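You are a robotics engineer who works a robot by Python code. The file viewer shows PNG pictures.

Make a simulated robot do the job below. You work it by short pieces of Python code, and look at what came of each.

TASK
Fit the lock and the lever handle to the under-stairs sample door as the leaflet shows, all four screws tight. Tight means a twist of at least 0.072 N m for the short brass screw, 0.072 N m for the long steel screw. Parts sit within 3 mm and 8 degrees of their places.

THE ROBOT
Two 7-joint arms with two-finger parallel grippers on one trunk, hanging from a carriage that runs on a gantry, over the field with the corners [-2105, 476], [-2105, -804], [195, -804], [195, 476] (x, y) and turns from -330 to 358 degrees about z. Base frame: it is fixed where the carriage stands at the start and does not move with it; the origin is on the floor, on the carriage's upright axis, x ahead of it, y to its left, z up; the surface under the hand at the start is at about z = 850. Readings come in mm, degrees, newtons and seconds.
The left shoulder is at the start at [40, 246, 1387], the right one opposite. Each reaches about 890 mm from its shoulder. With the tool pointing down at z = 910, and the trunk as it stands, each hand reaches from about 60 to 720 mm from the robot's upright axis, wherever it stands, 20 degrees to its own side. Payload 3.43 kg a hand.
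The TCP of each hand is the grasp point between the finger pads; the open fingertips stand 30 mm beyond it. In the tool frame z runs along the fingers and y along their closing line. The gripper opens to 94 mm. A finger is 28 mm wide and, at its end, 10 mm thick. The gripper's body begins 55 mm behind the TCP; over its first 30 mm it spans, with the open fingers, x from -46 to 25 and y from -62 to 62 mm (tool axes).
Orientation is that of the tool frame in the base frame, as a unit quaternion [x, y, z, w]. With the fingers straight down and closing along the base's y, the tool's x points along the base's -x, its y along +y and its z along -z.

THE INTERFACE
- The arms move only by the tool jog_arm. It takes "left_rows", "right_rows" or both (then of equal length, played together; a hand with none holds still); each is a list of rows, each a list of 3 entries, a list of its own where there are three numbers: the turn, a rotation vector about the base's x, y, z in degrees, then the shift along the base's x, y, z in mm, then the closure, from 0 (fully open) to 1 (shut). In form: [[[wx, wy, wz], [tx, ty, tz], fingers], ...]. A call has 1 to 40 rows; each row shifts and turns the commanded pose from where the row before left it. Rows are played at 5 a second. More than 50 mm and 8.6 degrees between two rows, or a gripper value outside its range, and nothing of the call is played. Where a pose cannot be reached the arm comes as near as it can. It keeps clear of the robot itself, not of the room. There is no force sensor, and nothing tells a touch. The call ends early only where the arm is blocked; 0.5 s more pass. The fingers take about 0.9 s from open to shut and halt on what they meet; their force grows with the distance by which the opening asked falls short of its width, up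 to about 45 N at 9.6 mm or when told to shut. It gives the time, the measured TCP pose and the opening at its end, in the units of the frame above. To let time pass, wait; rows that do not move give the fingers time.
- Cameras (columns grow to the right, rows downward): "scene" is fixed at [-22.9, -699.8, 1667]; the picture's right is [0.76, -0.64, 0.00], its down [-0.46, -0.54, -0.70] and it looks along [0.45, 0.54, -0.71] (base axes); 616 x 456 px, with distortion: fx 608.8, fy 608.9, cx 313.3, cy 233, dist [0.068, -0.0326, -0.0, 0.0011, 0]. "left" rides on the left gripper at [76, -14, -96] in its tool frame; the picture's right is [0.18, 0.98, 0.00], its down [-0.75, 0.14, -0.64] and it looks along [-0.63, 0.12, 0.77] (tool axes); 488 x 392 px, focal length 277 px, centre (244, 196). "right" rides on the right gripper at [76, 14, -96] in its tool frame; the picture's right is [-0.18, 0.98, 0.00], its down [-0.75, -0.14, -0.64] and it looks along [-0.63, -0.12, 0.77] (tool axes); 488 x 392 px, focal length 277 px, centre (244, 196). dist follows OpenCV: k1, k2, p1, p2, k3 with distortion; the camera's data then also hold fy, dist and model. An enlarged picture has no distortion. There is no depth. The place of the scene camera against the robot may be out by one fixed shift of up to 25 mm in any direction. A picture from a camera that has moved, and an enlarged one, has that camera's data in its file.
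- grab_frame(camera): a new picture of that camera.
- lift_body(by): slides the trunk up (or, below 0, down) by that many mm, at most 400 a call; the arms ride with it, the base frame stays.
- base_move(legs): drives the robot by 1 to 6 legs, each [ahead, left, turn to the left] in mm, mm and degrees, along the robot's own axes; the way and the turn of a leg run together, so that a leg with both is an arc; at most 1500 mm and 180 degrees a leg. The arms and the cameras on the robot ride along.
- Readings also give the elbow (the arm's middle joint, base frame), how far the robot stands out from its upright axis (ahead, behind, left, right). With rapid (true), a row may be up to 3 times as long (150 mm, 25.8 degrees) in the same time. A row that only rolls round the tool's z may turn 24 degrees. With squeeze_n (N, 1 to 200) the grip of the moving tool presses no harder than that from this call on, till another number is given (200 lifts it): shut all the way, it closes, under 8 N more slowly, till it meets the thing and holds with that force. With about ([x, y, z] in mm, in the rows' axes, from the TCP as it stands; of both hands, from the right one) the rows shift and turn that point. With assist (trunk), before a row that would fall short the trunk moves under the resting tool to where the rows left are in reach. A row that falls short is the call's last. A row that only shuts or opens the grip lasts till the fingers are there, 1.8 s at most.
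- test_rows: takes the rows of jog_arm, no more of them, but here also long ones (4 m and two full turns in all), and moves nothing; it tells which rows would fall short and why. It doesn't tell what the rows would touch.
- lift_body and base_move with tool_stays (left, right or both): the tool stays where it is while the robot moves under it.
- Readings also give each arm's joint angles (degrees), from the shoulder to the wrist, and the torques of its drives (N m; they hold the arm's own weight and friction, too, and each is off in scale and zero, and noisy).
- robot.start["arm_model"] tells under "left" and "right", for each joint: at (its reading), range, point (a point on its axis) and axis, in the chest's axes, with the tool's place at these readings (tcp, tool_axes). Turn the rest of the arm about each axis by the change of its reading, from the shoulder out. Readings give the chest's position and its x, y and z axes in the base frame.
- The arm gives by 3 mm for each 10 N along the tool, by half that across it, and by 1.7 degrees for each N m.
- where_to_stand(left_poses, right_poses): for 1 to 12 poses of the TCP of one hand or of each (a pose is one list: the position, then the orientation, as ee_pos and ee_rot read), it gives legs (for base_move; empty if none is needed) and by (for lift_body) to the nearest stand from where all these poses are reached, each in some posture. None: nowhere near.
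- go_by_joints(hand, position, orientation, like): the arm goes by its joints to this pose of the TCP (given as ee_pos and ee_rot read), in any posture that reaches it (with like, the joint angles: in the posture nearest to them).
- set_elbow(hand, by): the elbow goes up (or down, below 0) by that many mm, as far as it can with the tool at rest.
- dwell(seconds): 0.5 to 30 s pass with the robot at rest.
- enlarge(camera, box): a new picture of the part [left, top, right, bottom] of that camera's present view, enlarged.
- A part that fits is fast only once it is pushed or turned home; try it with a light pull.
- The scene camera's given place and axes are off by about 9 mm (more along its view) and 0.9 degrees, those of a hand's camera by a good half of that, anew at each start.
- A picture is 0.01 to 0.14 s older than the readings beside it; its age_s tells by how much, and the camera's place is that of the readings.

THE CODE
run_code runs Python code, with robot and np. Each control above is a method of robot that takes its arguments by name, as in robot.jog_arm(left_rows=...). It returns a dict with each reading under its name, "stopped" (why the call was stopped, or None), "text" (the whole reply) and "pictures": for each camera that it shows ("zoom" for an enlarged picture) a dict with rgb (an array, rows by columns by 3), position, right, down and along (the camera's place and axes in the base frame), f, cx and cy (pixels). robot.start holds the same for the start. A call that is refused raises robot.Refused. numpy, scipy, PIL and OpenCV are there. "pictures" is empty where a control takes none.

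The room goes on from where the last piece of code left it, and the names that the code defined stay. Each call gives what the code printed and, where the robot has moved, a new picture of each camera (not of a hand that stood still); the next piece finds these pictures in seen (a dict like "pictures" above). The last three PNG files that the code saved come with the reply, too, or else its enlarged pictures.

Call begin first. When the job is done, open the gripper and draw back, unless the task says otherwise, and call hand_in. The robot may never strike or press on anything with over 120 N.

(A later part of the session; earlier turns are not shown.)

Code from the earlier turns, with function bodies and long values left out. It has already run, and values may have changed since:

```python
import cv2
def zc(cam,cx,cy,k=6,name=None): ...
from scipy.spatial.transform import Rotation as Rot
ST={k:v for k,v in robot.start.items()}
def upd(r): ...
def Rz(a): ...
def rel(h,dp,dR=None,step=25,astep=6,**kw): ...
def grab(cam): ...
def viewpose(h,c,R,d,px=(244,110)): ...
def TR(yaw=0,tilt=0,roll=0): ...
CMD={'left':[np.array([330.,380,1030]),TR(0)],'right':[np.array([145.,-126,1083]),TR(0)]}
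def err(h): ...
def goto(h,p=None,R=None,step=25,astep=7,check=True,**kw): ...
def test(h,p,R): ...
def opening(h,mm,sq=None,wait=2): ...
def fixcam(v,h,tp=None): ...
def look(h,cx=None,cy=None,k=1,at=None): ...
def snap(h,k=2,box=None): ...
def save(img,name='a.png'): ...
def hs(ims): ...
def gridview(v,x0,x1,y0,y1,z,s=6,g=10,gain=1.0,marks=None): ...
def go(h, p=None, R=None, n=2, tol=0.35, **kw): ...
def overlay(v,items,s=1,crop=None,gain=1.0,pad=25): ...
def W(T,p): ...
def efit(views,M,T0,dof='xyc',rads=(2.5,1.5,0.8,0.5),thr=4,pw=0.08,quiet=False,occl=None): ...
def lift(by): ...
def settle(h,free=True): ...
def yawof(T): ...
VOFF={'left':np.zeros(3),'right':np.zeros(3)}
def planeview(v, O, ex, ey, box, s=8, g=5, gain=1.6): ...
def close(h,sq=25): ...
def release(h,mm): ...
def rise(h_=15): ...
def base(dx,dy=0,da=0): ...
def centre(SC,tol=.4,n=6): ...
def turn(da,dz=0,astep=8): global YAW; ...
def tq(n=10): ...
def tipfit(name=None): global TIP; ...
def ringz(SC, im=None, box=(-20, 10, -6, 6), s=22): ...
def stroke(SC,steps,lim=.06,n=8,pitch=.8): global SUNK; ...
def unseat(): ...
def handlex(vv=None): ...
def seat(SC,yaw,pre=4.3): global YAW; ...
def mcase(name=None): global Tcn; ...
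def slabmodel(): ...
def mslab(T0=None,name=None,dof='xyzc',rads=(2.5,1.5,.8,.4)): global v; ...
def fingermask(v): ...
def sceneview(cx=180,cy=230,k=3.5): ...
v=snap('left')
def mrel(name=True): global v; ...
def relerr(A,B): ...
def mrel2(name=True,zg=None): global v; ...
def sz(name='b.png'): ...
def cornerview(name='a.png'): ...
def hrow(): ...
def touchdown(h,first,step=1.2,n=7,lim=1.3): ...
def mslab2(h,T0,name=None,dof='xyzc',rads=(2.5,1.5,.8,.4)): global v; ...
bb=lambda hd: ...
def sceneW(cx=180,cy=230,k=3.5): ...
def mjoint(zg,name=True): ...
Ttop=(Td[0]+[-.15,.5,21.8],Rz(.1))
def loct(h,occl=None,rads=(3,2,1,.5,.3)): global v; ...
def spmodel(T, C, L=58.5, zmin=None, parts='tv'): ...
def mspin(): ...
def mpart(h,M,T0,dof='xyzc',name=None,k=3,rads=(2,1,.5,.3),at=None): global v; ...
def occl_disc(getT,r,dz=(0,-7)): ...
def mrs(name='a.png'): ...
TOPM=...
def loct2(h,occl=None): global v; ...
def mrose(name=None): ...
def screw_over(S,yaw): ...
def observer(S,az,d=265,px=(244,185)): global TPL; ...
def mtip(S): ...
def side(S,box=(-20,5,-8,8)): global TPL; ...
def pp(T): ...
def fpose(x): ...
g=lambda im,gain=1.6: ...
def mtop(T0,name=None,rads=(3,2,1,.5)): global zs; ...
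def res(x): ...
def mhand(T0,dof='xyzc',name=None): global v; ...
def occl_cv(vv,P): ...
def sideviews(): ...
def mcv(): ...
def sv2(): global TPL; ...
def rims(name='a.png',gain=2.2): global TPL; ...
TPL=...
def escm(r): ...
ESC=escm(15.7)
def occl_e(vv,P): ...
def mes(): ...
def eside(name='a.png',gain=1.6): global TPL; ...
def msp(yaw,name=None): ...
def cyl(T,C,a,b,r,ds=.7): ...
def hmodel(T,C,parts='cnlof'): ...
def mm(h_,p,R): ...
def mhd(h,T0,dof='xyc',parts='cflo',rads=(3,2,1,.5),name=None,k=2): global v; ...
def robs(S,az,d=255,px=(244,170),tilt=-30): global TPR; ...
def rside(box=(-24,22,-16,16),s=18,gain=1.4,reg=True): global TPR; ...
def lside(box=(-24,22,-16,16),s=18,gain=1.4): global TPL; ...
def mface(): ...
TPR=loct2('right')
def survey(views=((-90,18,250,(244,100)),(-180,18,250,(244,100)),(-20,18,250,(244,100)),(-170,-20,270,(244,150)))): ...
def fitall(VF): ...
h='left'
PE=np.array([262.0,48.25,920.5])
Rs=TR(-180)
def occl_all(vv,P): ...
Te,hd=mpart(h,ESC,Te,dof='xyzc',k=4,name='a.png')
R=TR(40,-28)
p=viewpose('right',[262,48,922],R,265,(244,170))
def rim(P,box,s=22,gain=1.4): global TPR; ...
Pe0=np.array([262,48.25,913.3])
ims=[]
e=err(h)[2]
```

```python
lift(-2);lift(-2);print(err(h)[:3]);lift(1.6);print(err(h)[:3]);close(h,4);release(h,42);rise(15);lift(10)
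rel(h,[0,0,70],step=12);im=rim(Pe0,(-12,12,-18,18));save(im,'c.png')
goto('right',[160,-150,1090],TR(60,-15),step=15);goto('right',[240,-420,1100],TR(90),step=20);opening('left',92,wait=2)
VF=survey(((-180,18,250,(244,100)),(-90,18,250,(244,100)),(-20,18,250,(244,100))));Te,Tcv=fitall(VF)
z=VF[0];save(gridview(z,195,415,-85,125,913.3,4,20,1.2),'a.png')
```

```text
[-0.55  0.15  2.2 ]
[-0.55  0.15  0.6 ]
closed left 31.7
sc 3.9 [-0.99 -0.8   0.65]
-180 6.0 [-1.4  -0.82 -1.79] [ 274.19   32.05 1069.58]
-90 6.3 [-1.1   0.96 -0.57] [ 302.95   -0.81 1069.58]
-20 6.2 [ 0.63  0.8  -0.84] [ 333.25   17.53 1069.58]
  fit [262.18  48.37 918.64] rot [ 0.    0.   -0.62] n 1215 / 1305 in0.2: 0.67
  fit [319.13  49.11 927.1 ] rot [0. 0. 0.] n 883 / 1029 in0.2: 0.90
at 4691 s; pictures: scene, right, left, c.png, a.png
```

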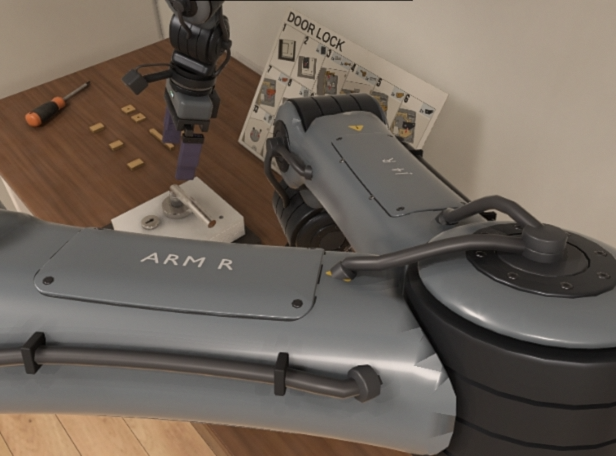

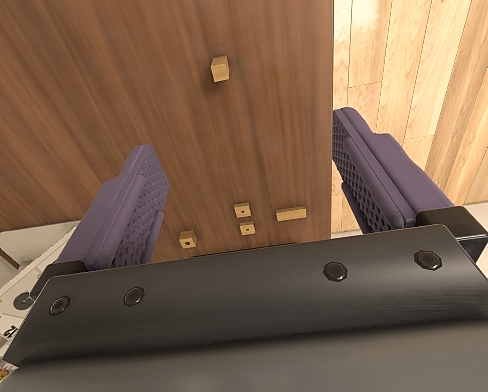

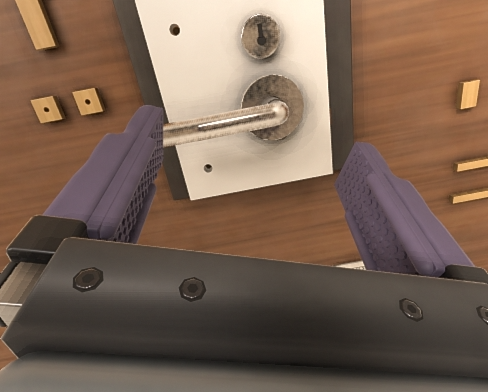

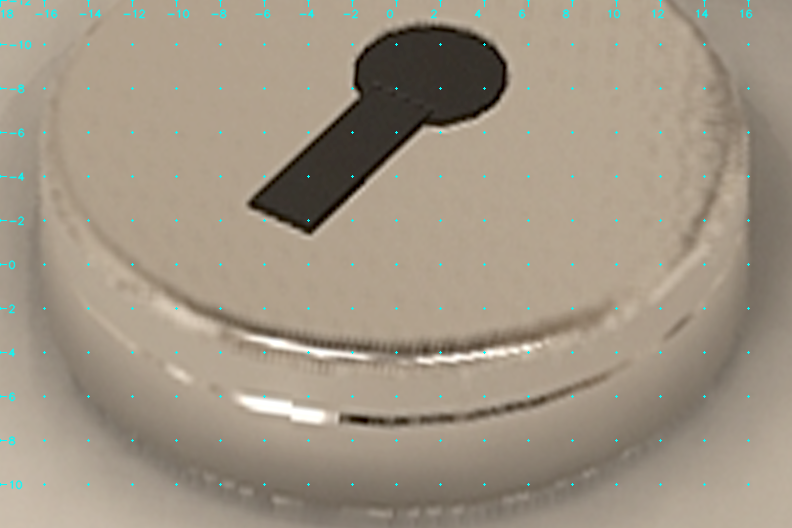

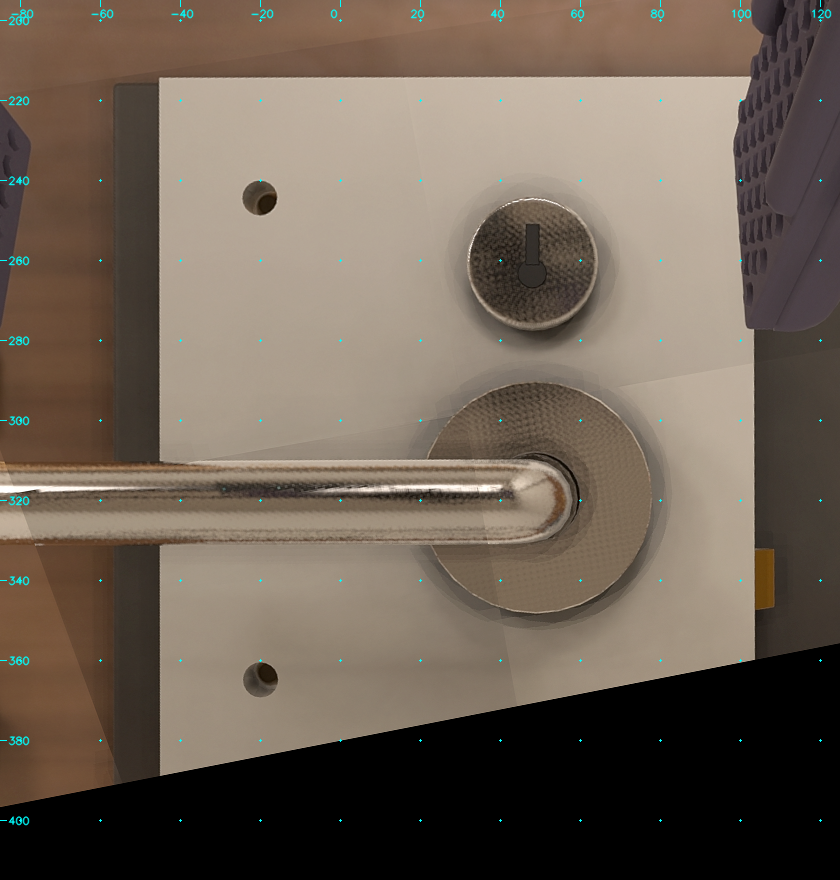

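```python
goto('left',[320,120,1090],TR(-70),step=18)
R=TR(-90,14);p=viewpose('left',[305,108,895],R,250,(244,100));goto('left',p,R,step=15);settle('left');tp=loct2('left');print(v['score']);z=snap('left',4);fixcam(z,'left',tp);print(z['position'])
i1=gridview(z,215,395,85,130,895,5,10,1.6);save(np.ascontiguousarray(np.rot90(i1)),'a.png')
rel('left',[0,60,10],step=15);observer(np.array([305,60,915.]),81,d=300,px=(244,175));z=snap('left',4);fixcam(z,'left',TPL)
save(planeview(z,np.array([305,103.3,913.3]),[0,0,-1],[-1,0,0],(-45,55,-100,100),s=7,g=10,gain=1.6),'b.png')
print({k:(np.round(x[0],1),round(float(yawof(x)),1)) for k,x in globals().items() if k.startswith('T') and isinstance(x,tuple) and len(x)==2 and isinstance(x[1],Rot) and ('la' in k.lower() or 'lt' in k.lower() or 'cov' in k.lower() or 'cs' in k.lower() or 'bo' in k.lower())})
```

```text
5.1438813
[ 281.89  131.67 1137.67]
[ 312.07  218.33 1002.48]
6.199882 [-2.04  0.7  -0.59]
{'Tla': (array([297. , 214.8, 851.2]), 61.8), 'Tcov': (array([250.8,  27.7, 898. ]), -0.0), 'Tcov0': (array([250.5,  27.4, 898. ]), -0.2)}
at 4700 s; pictures: scene, left, a.png, b.png
```

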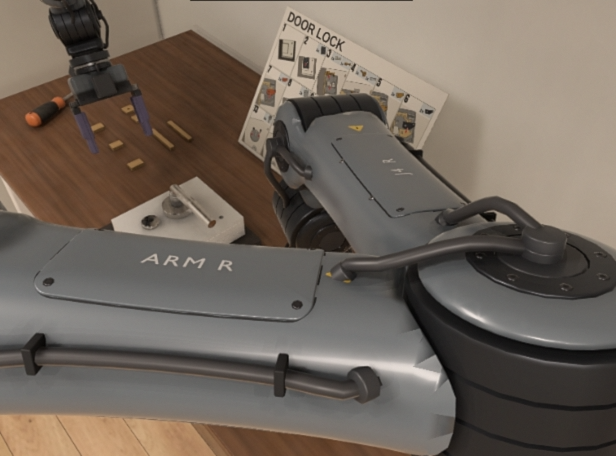

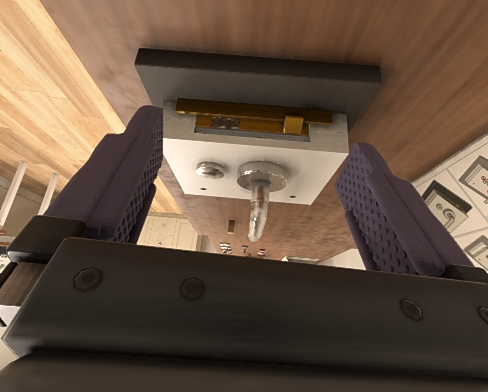

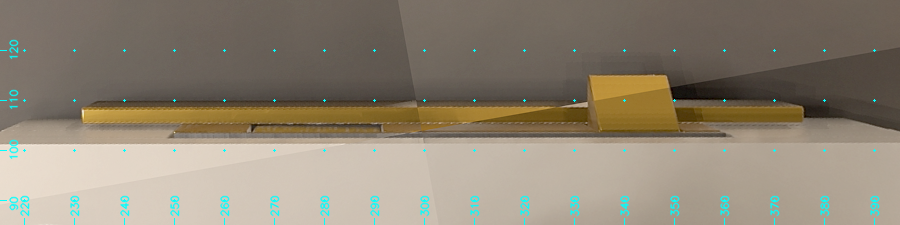

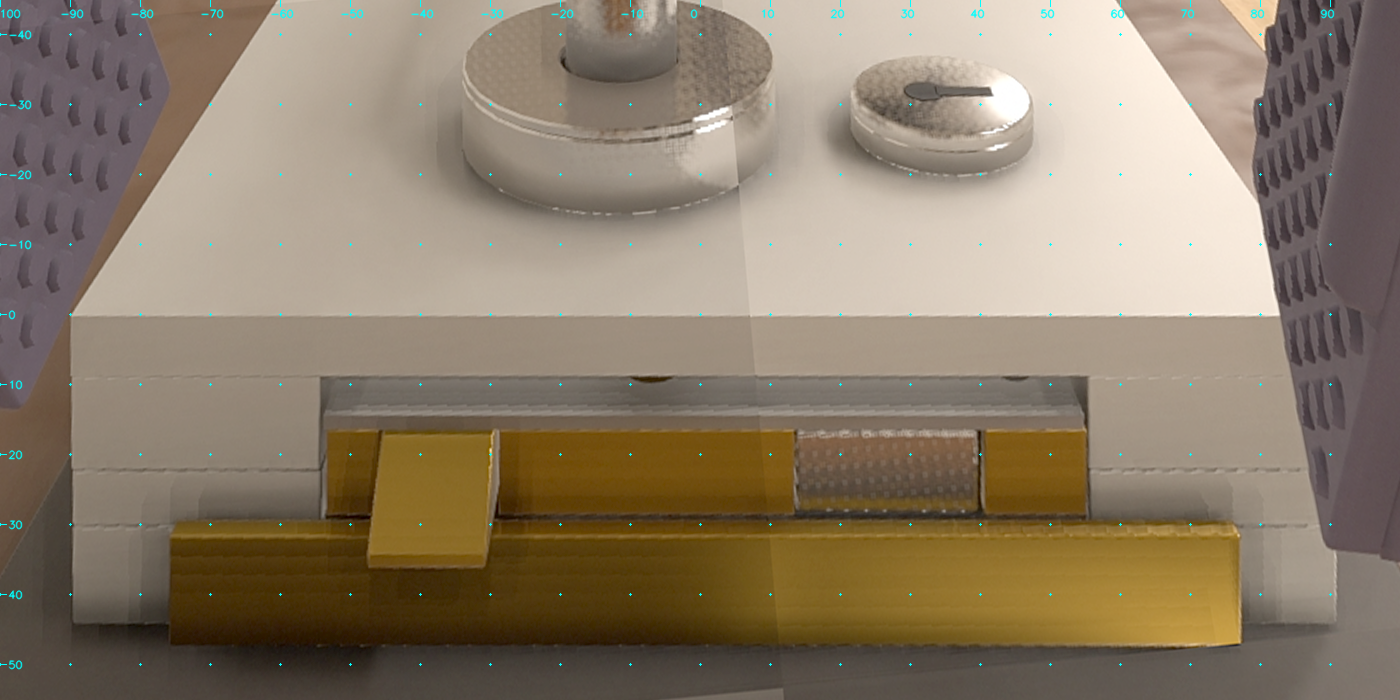

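```python
rel('left',[0,40,80],step=15);goto('left',[230,230,1170],TR(-90),step=20);goto('right',[220,-420,1170],TR(90),step=20)
base(-150,200);print(ST['left_opening'],ST['right_opening'],ST['left_ee_pos'],ST['right_ee_pos'])
s0=robot.start['pictures']['scene']['rgb'];s1=grab('scene')['rgb'];save(cv2.resize(hs([s0,s1]),None,fx=1.5,fy=1.5,interpolation=cv2.INTER_CUBIC),'a.png')
zz=dict(zc('scene',185,225,3.2));save(cv2.resize(zz['rgb'],None,fx=1.5,fy=1.5),'b.png')
```

```text
chest [-282.6, 42.5, 1439.9] [-281.5, 42.2, 0.4]
91.5 90.1 [78.3, 433.3, 1168.6] [67.6, -219.1, 1170.1]
at 4708 s; pictures: scene, right, left, a.png, b.png
```

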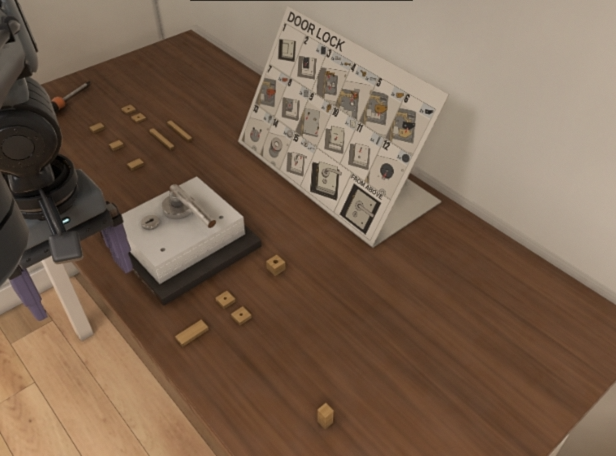

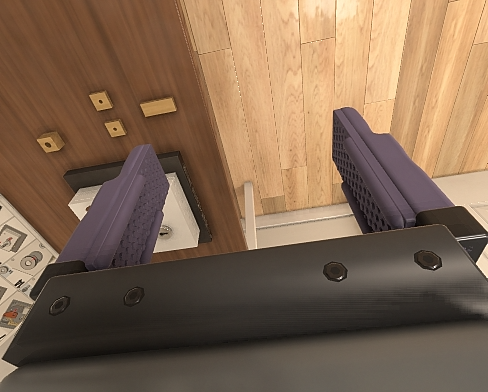

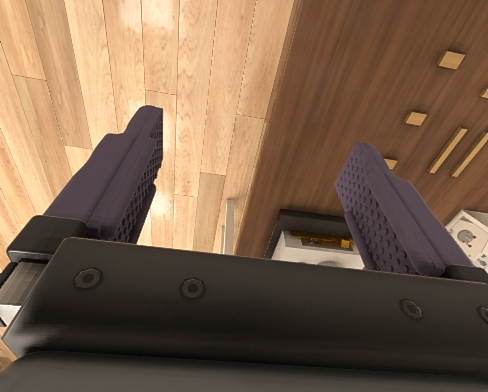

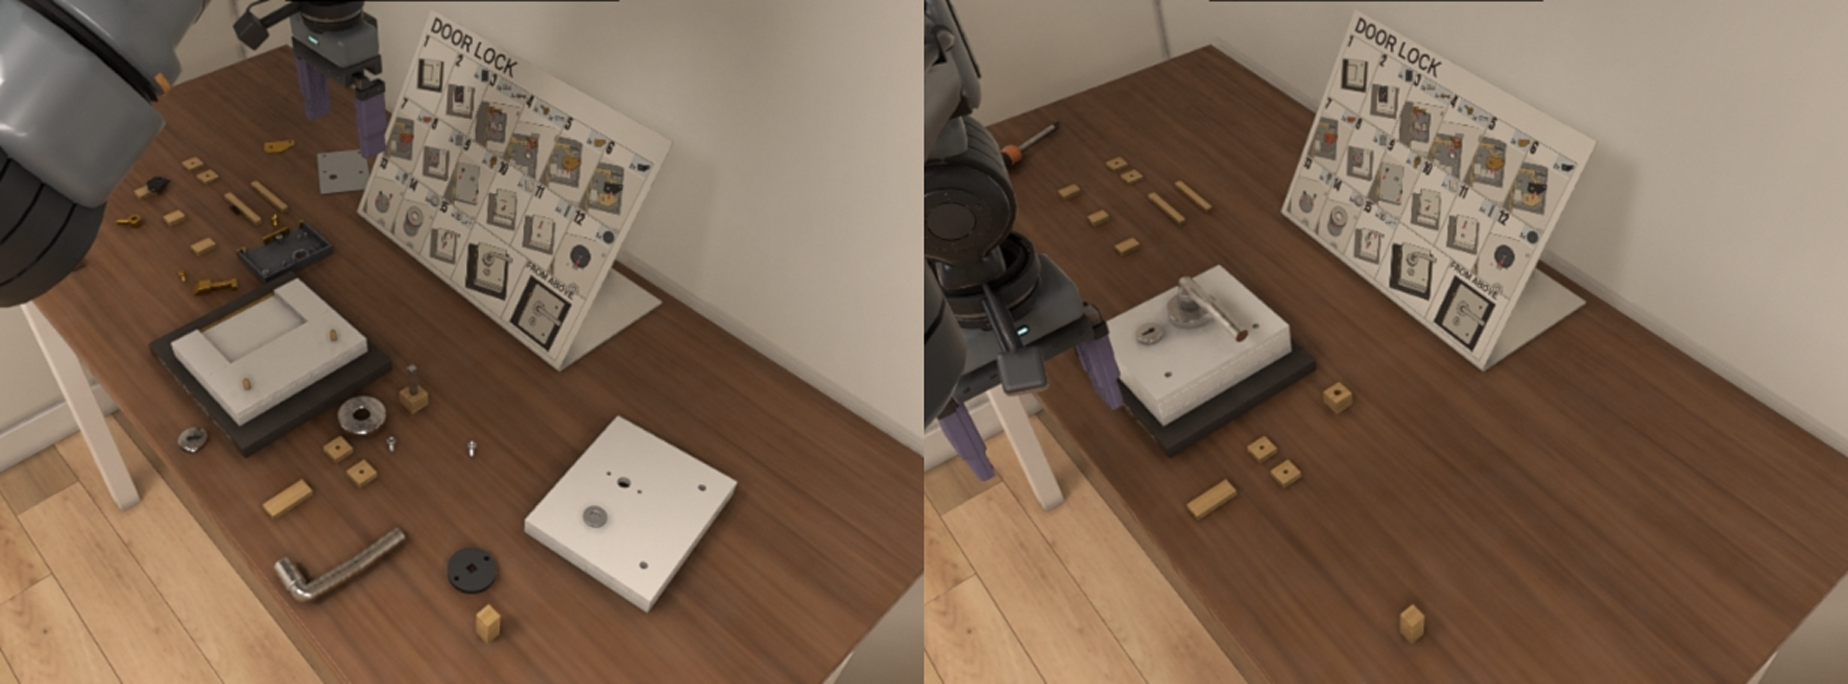

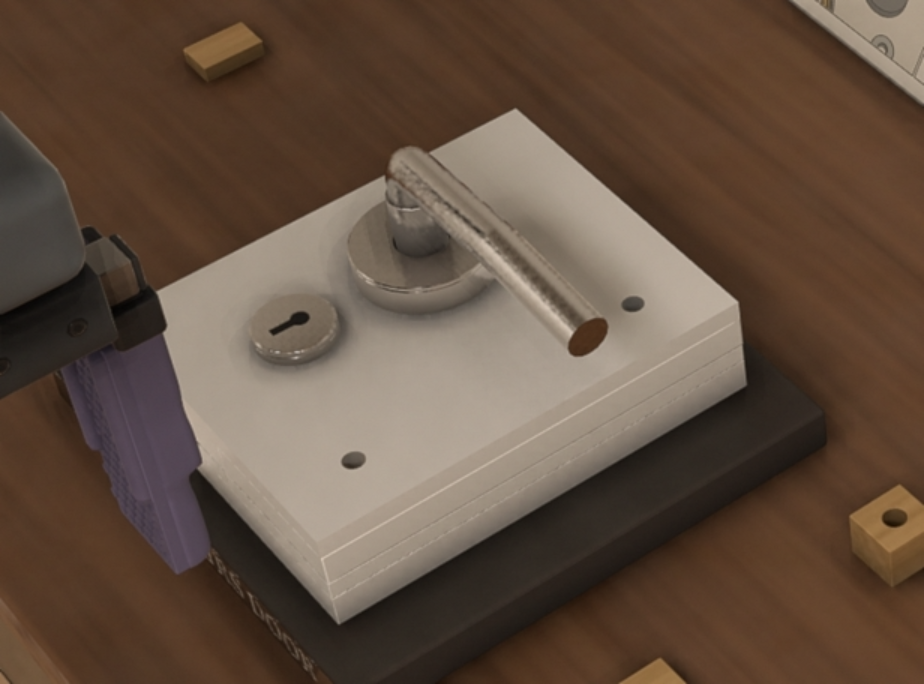

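```python
zs=sceneW(185,215,4.5);Tt=efit(zs,TOPM[TOPM[:,0]>0],Ttop,'xyc',rads=(1.5,.8,.4),occl=occl_all)
T0=(np.array([318.6,48,920.5]),Rz(-90));o=[]
goto('right',[150,-150,1120],TR(60,-15),step=20)
R=TR(30,-28);p=viewpose('right',[319,0,945],R,300,(244,165));print(p,test('right',p,R));goto('right',p,R,step=15);settle('right');TPR=loct2('right',occl=occl_all);print(v['score']);z=snap('right',4);fixcam(z,'right',TPR)
for x in (zs,z):
    M=hmodel(T0,x['position'],'clo');M=M[M[:,2]>9];T=efit(x,M,T0,'yza',rads=(3,2,1,.5),pw=.02);print('lever end',W(T,[116,0,41]),'nominal',W(T0,[116,0,41]))
save(planeview(z,np.array([318.6,48,913.3]),[0,0,-1],[0,-1,0],(-70,12,-35,125),s=8,g=10,gain=1.4),'a.png')
M=hmodel(T0,z['position'],'clo');save(overlay(z,[(M,T0)],1,gain=1.3)[450:1000,550:1400][::-1,::-1],'b.png')
```

```text
fit [250.48  26.73 913.3 ] rot [ 0.    0.   -0.01] n 204 / 519 in0.2: 0.94
[ 182.47  -58.21 1040.04] every row is in reach
3.6689272
  fit [318.6   46.85 922.98] rot [  0.     0.86 -90.  ] n 264 / 413 in0.2: 0.52
lever end [318.6  -69.75 962.24] nominal [318.6 -68.  961.5]
  fit [318.6   48.55 921.24] rot [  0.     0.75 -90.  ] n 375 / 413 in0.2: 0.60
lever end [318.6  -67.98 960.71] nominal [318.6 -68.  961.5]
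at 4713 s; pictures: scene, right, a.png, b.png
```

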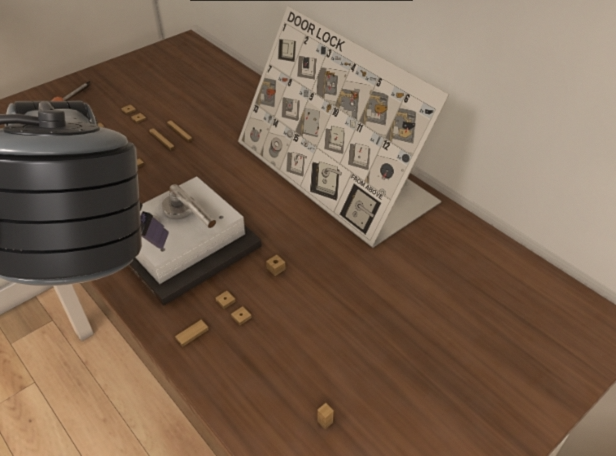

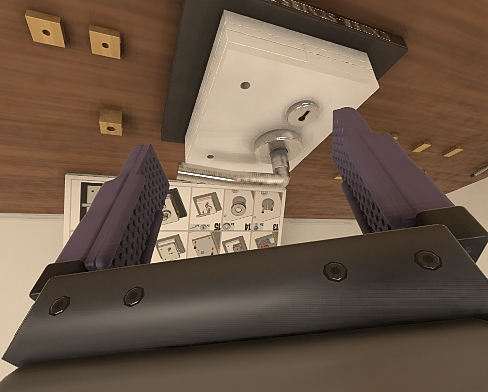

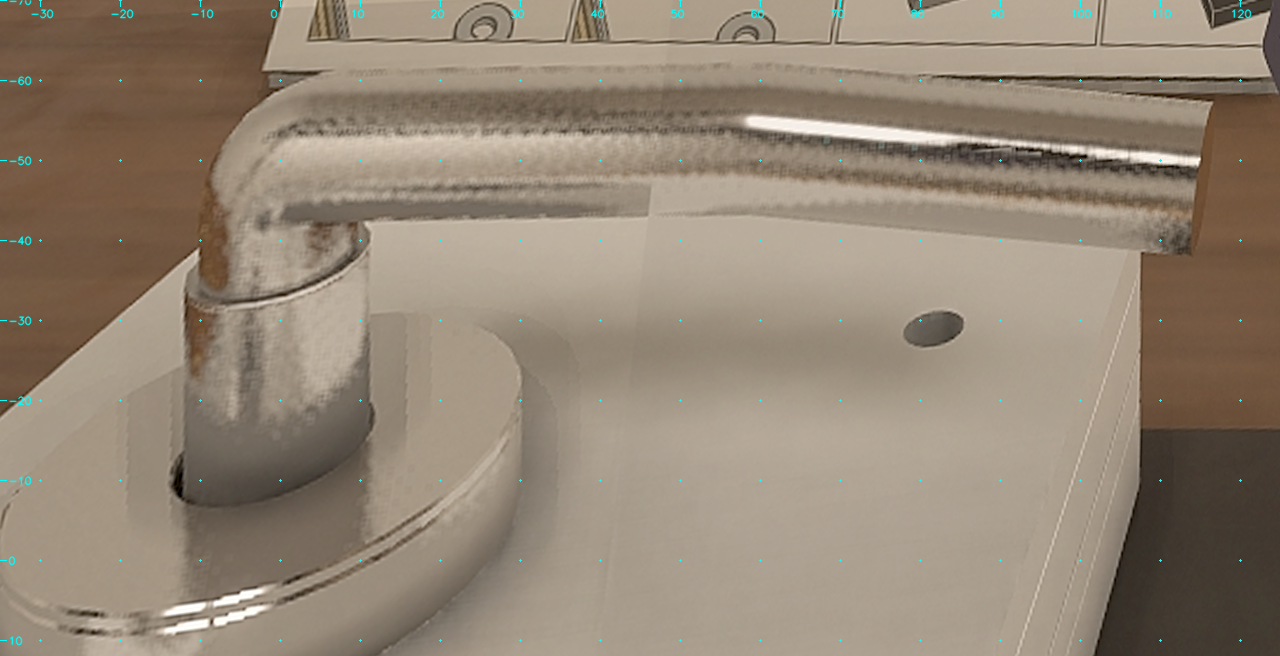

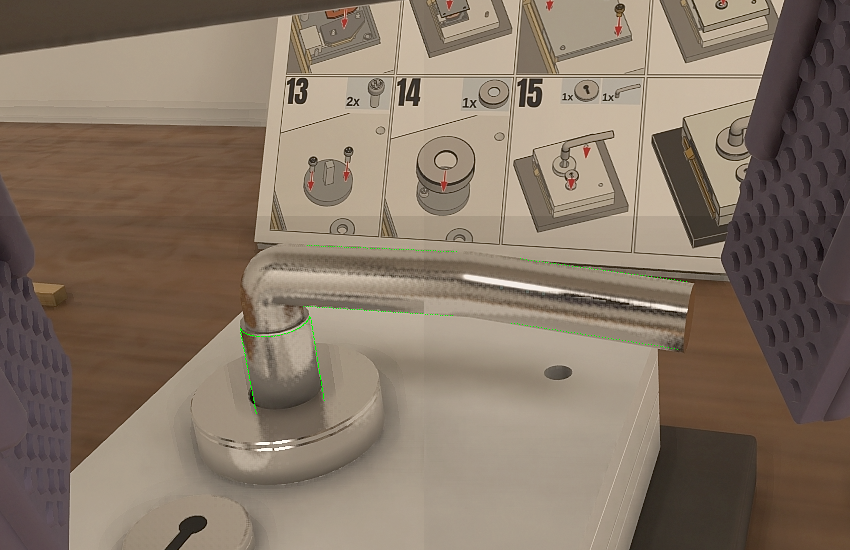

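```python
goto('right',[130,-150,1120],TR(60,-15),step=20);goto('right',[60,-260,1200],TR(90),step=20);upd(robot.dwell(seconds=3))
print(ST['left_opening'],ST['right_opening'],ST['left_ee_pos'],ST['right_ee_pos'])
zz=dict(zc('scene',185,225,3.2));save(cv2.resize(zz['rgb'],None,fx=1.4,fy=1.4),'a.png')
```

```text
91.5 90.1 [78.2, 434.1, 1168.2] [59.7, -261.3, 1199.6]
at 4720 s; pictures: scene, right, a.png
```

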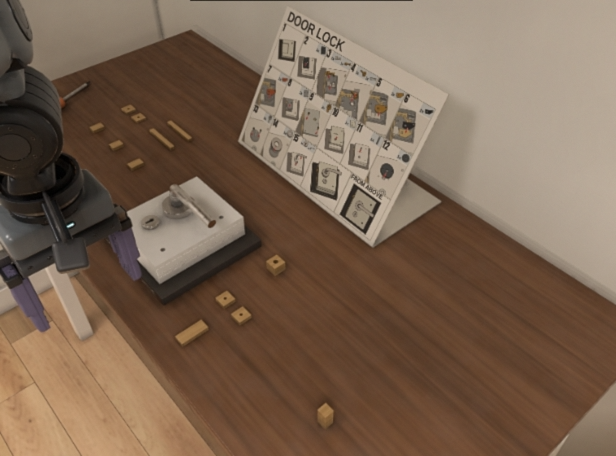

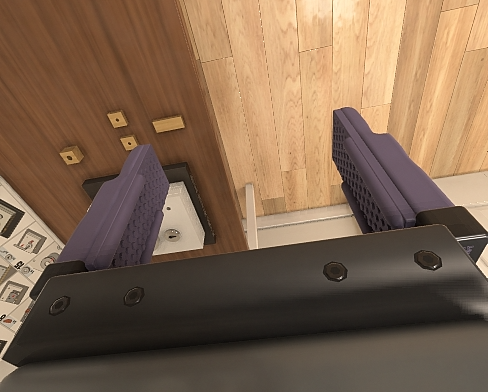

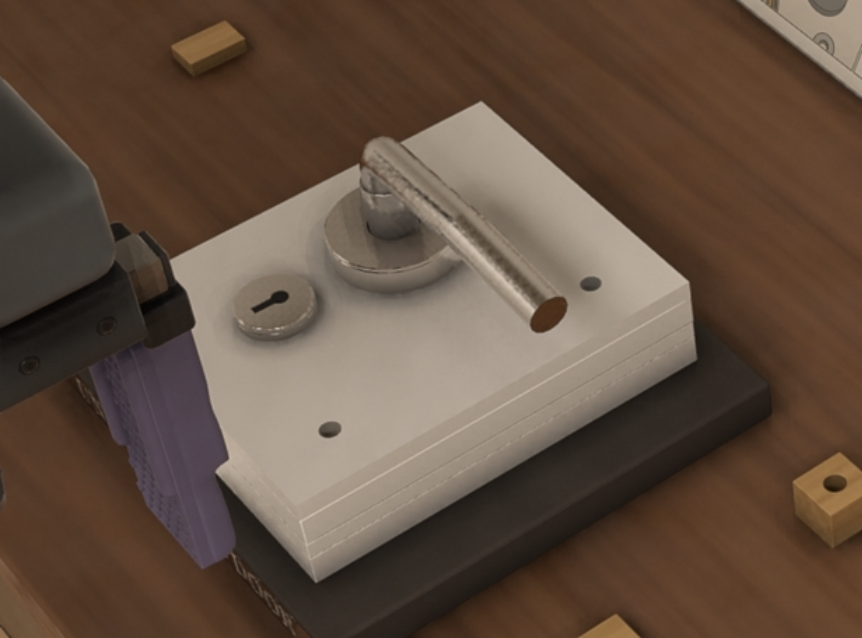

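Request:
hand_in()

```text
Handed in.
```

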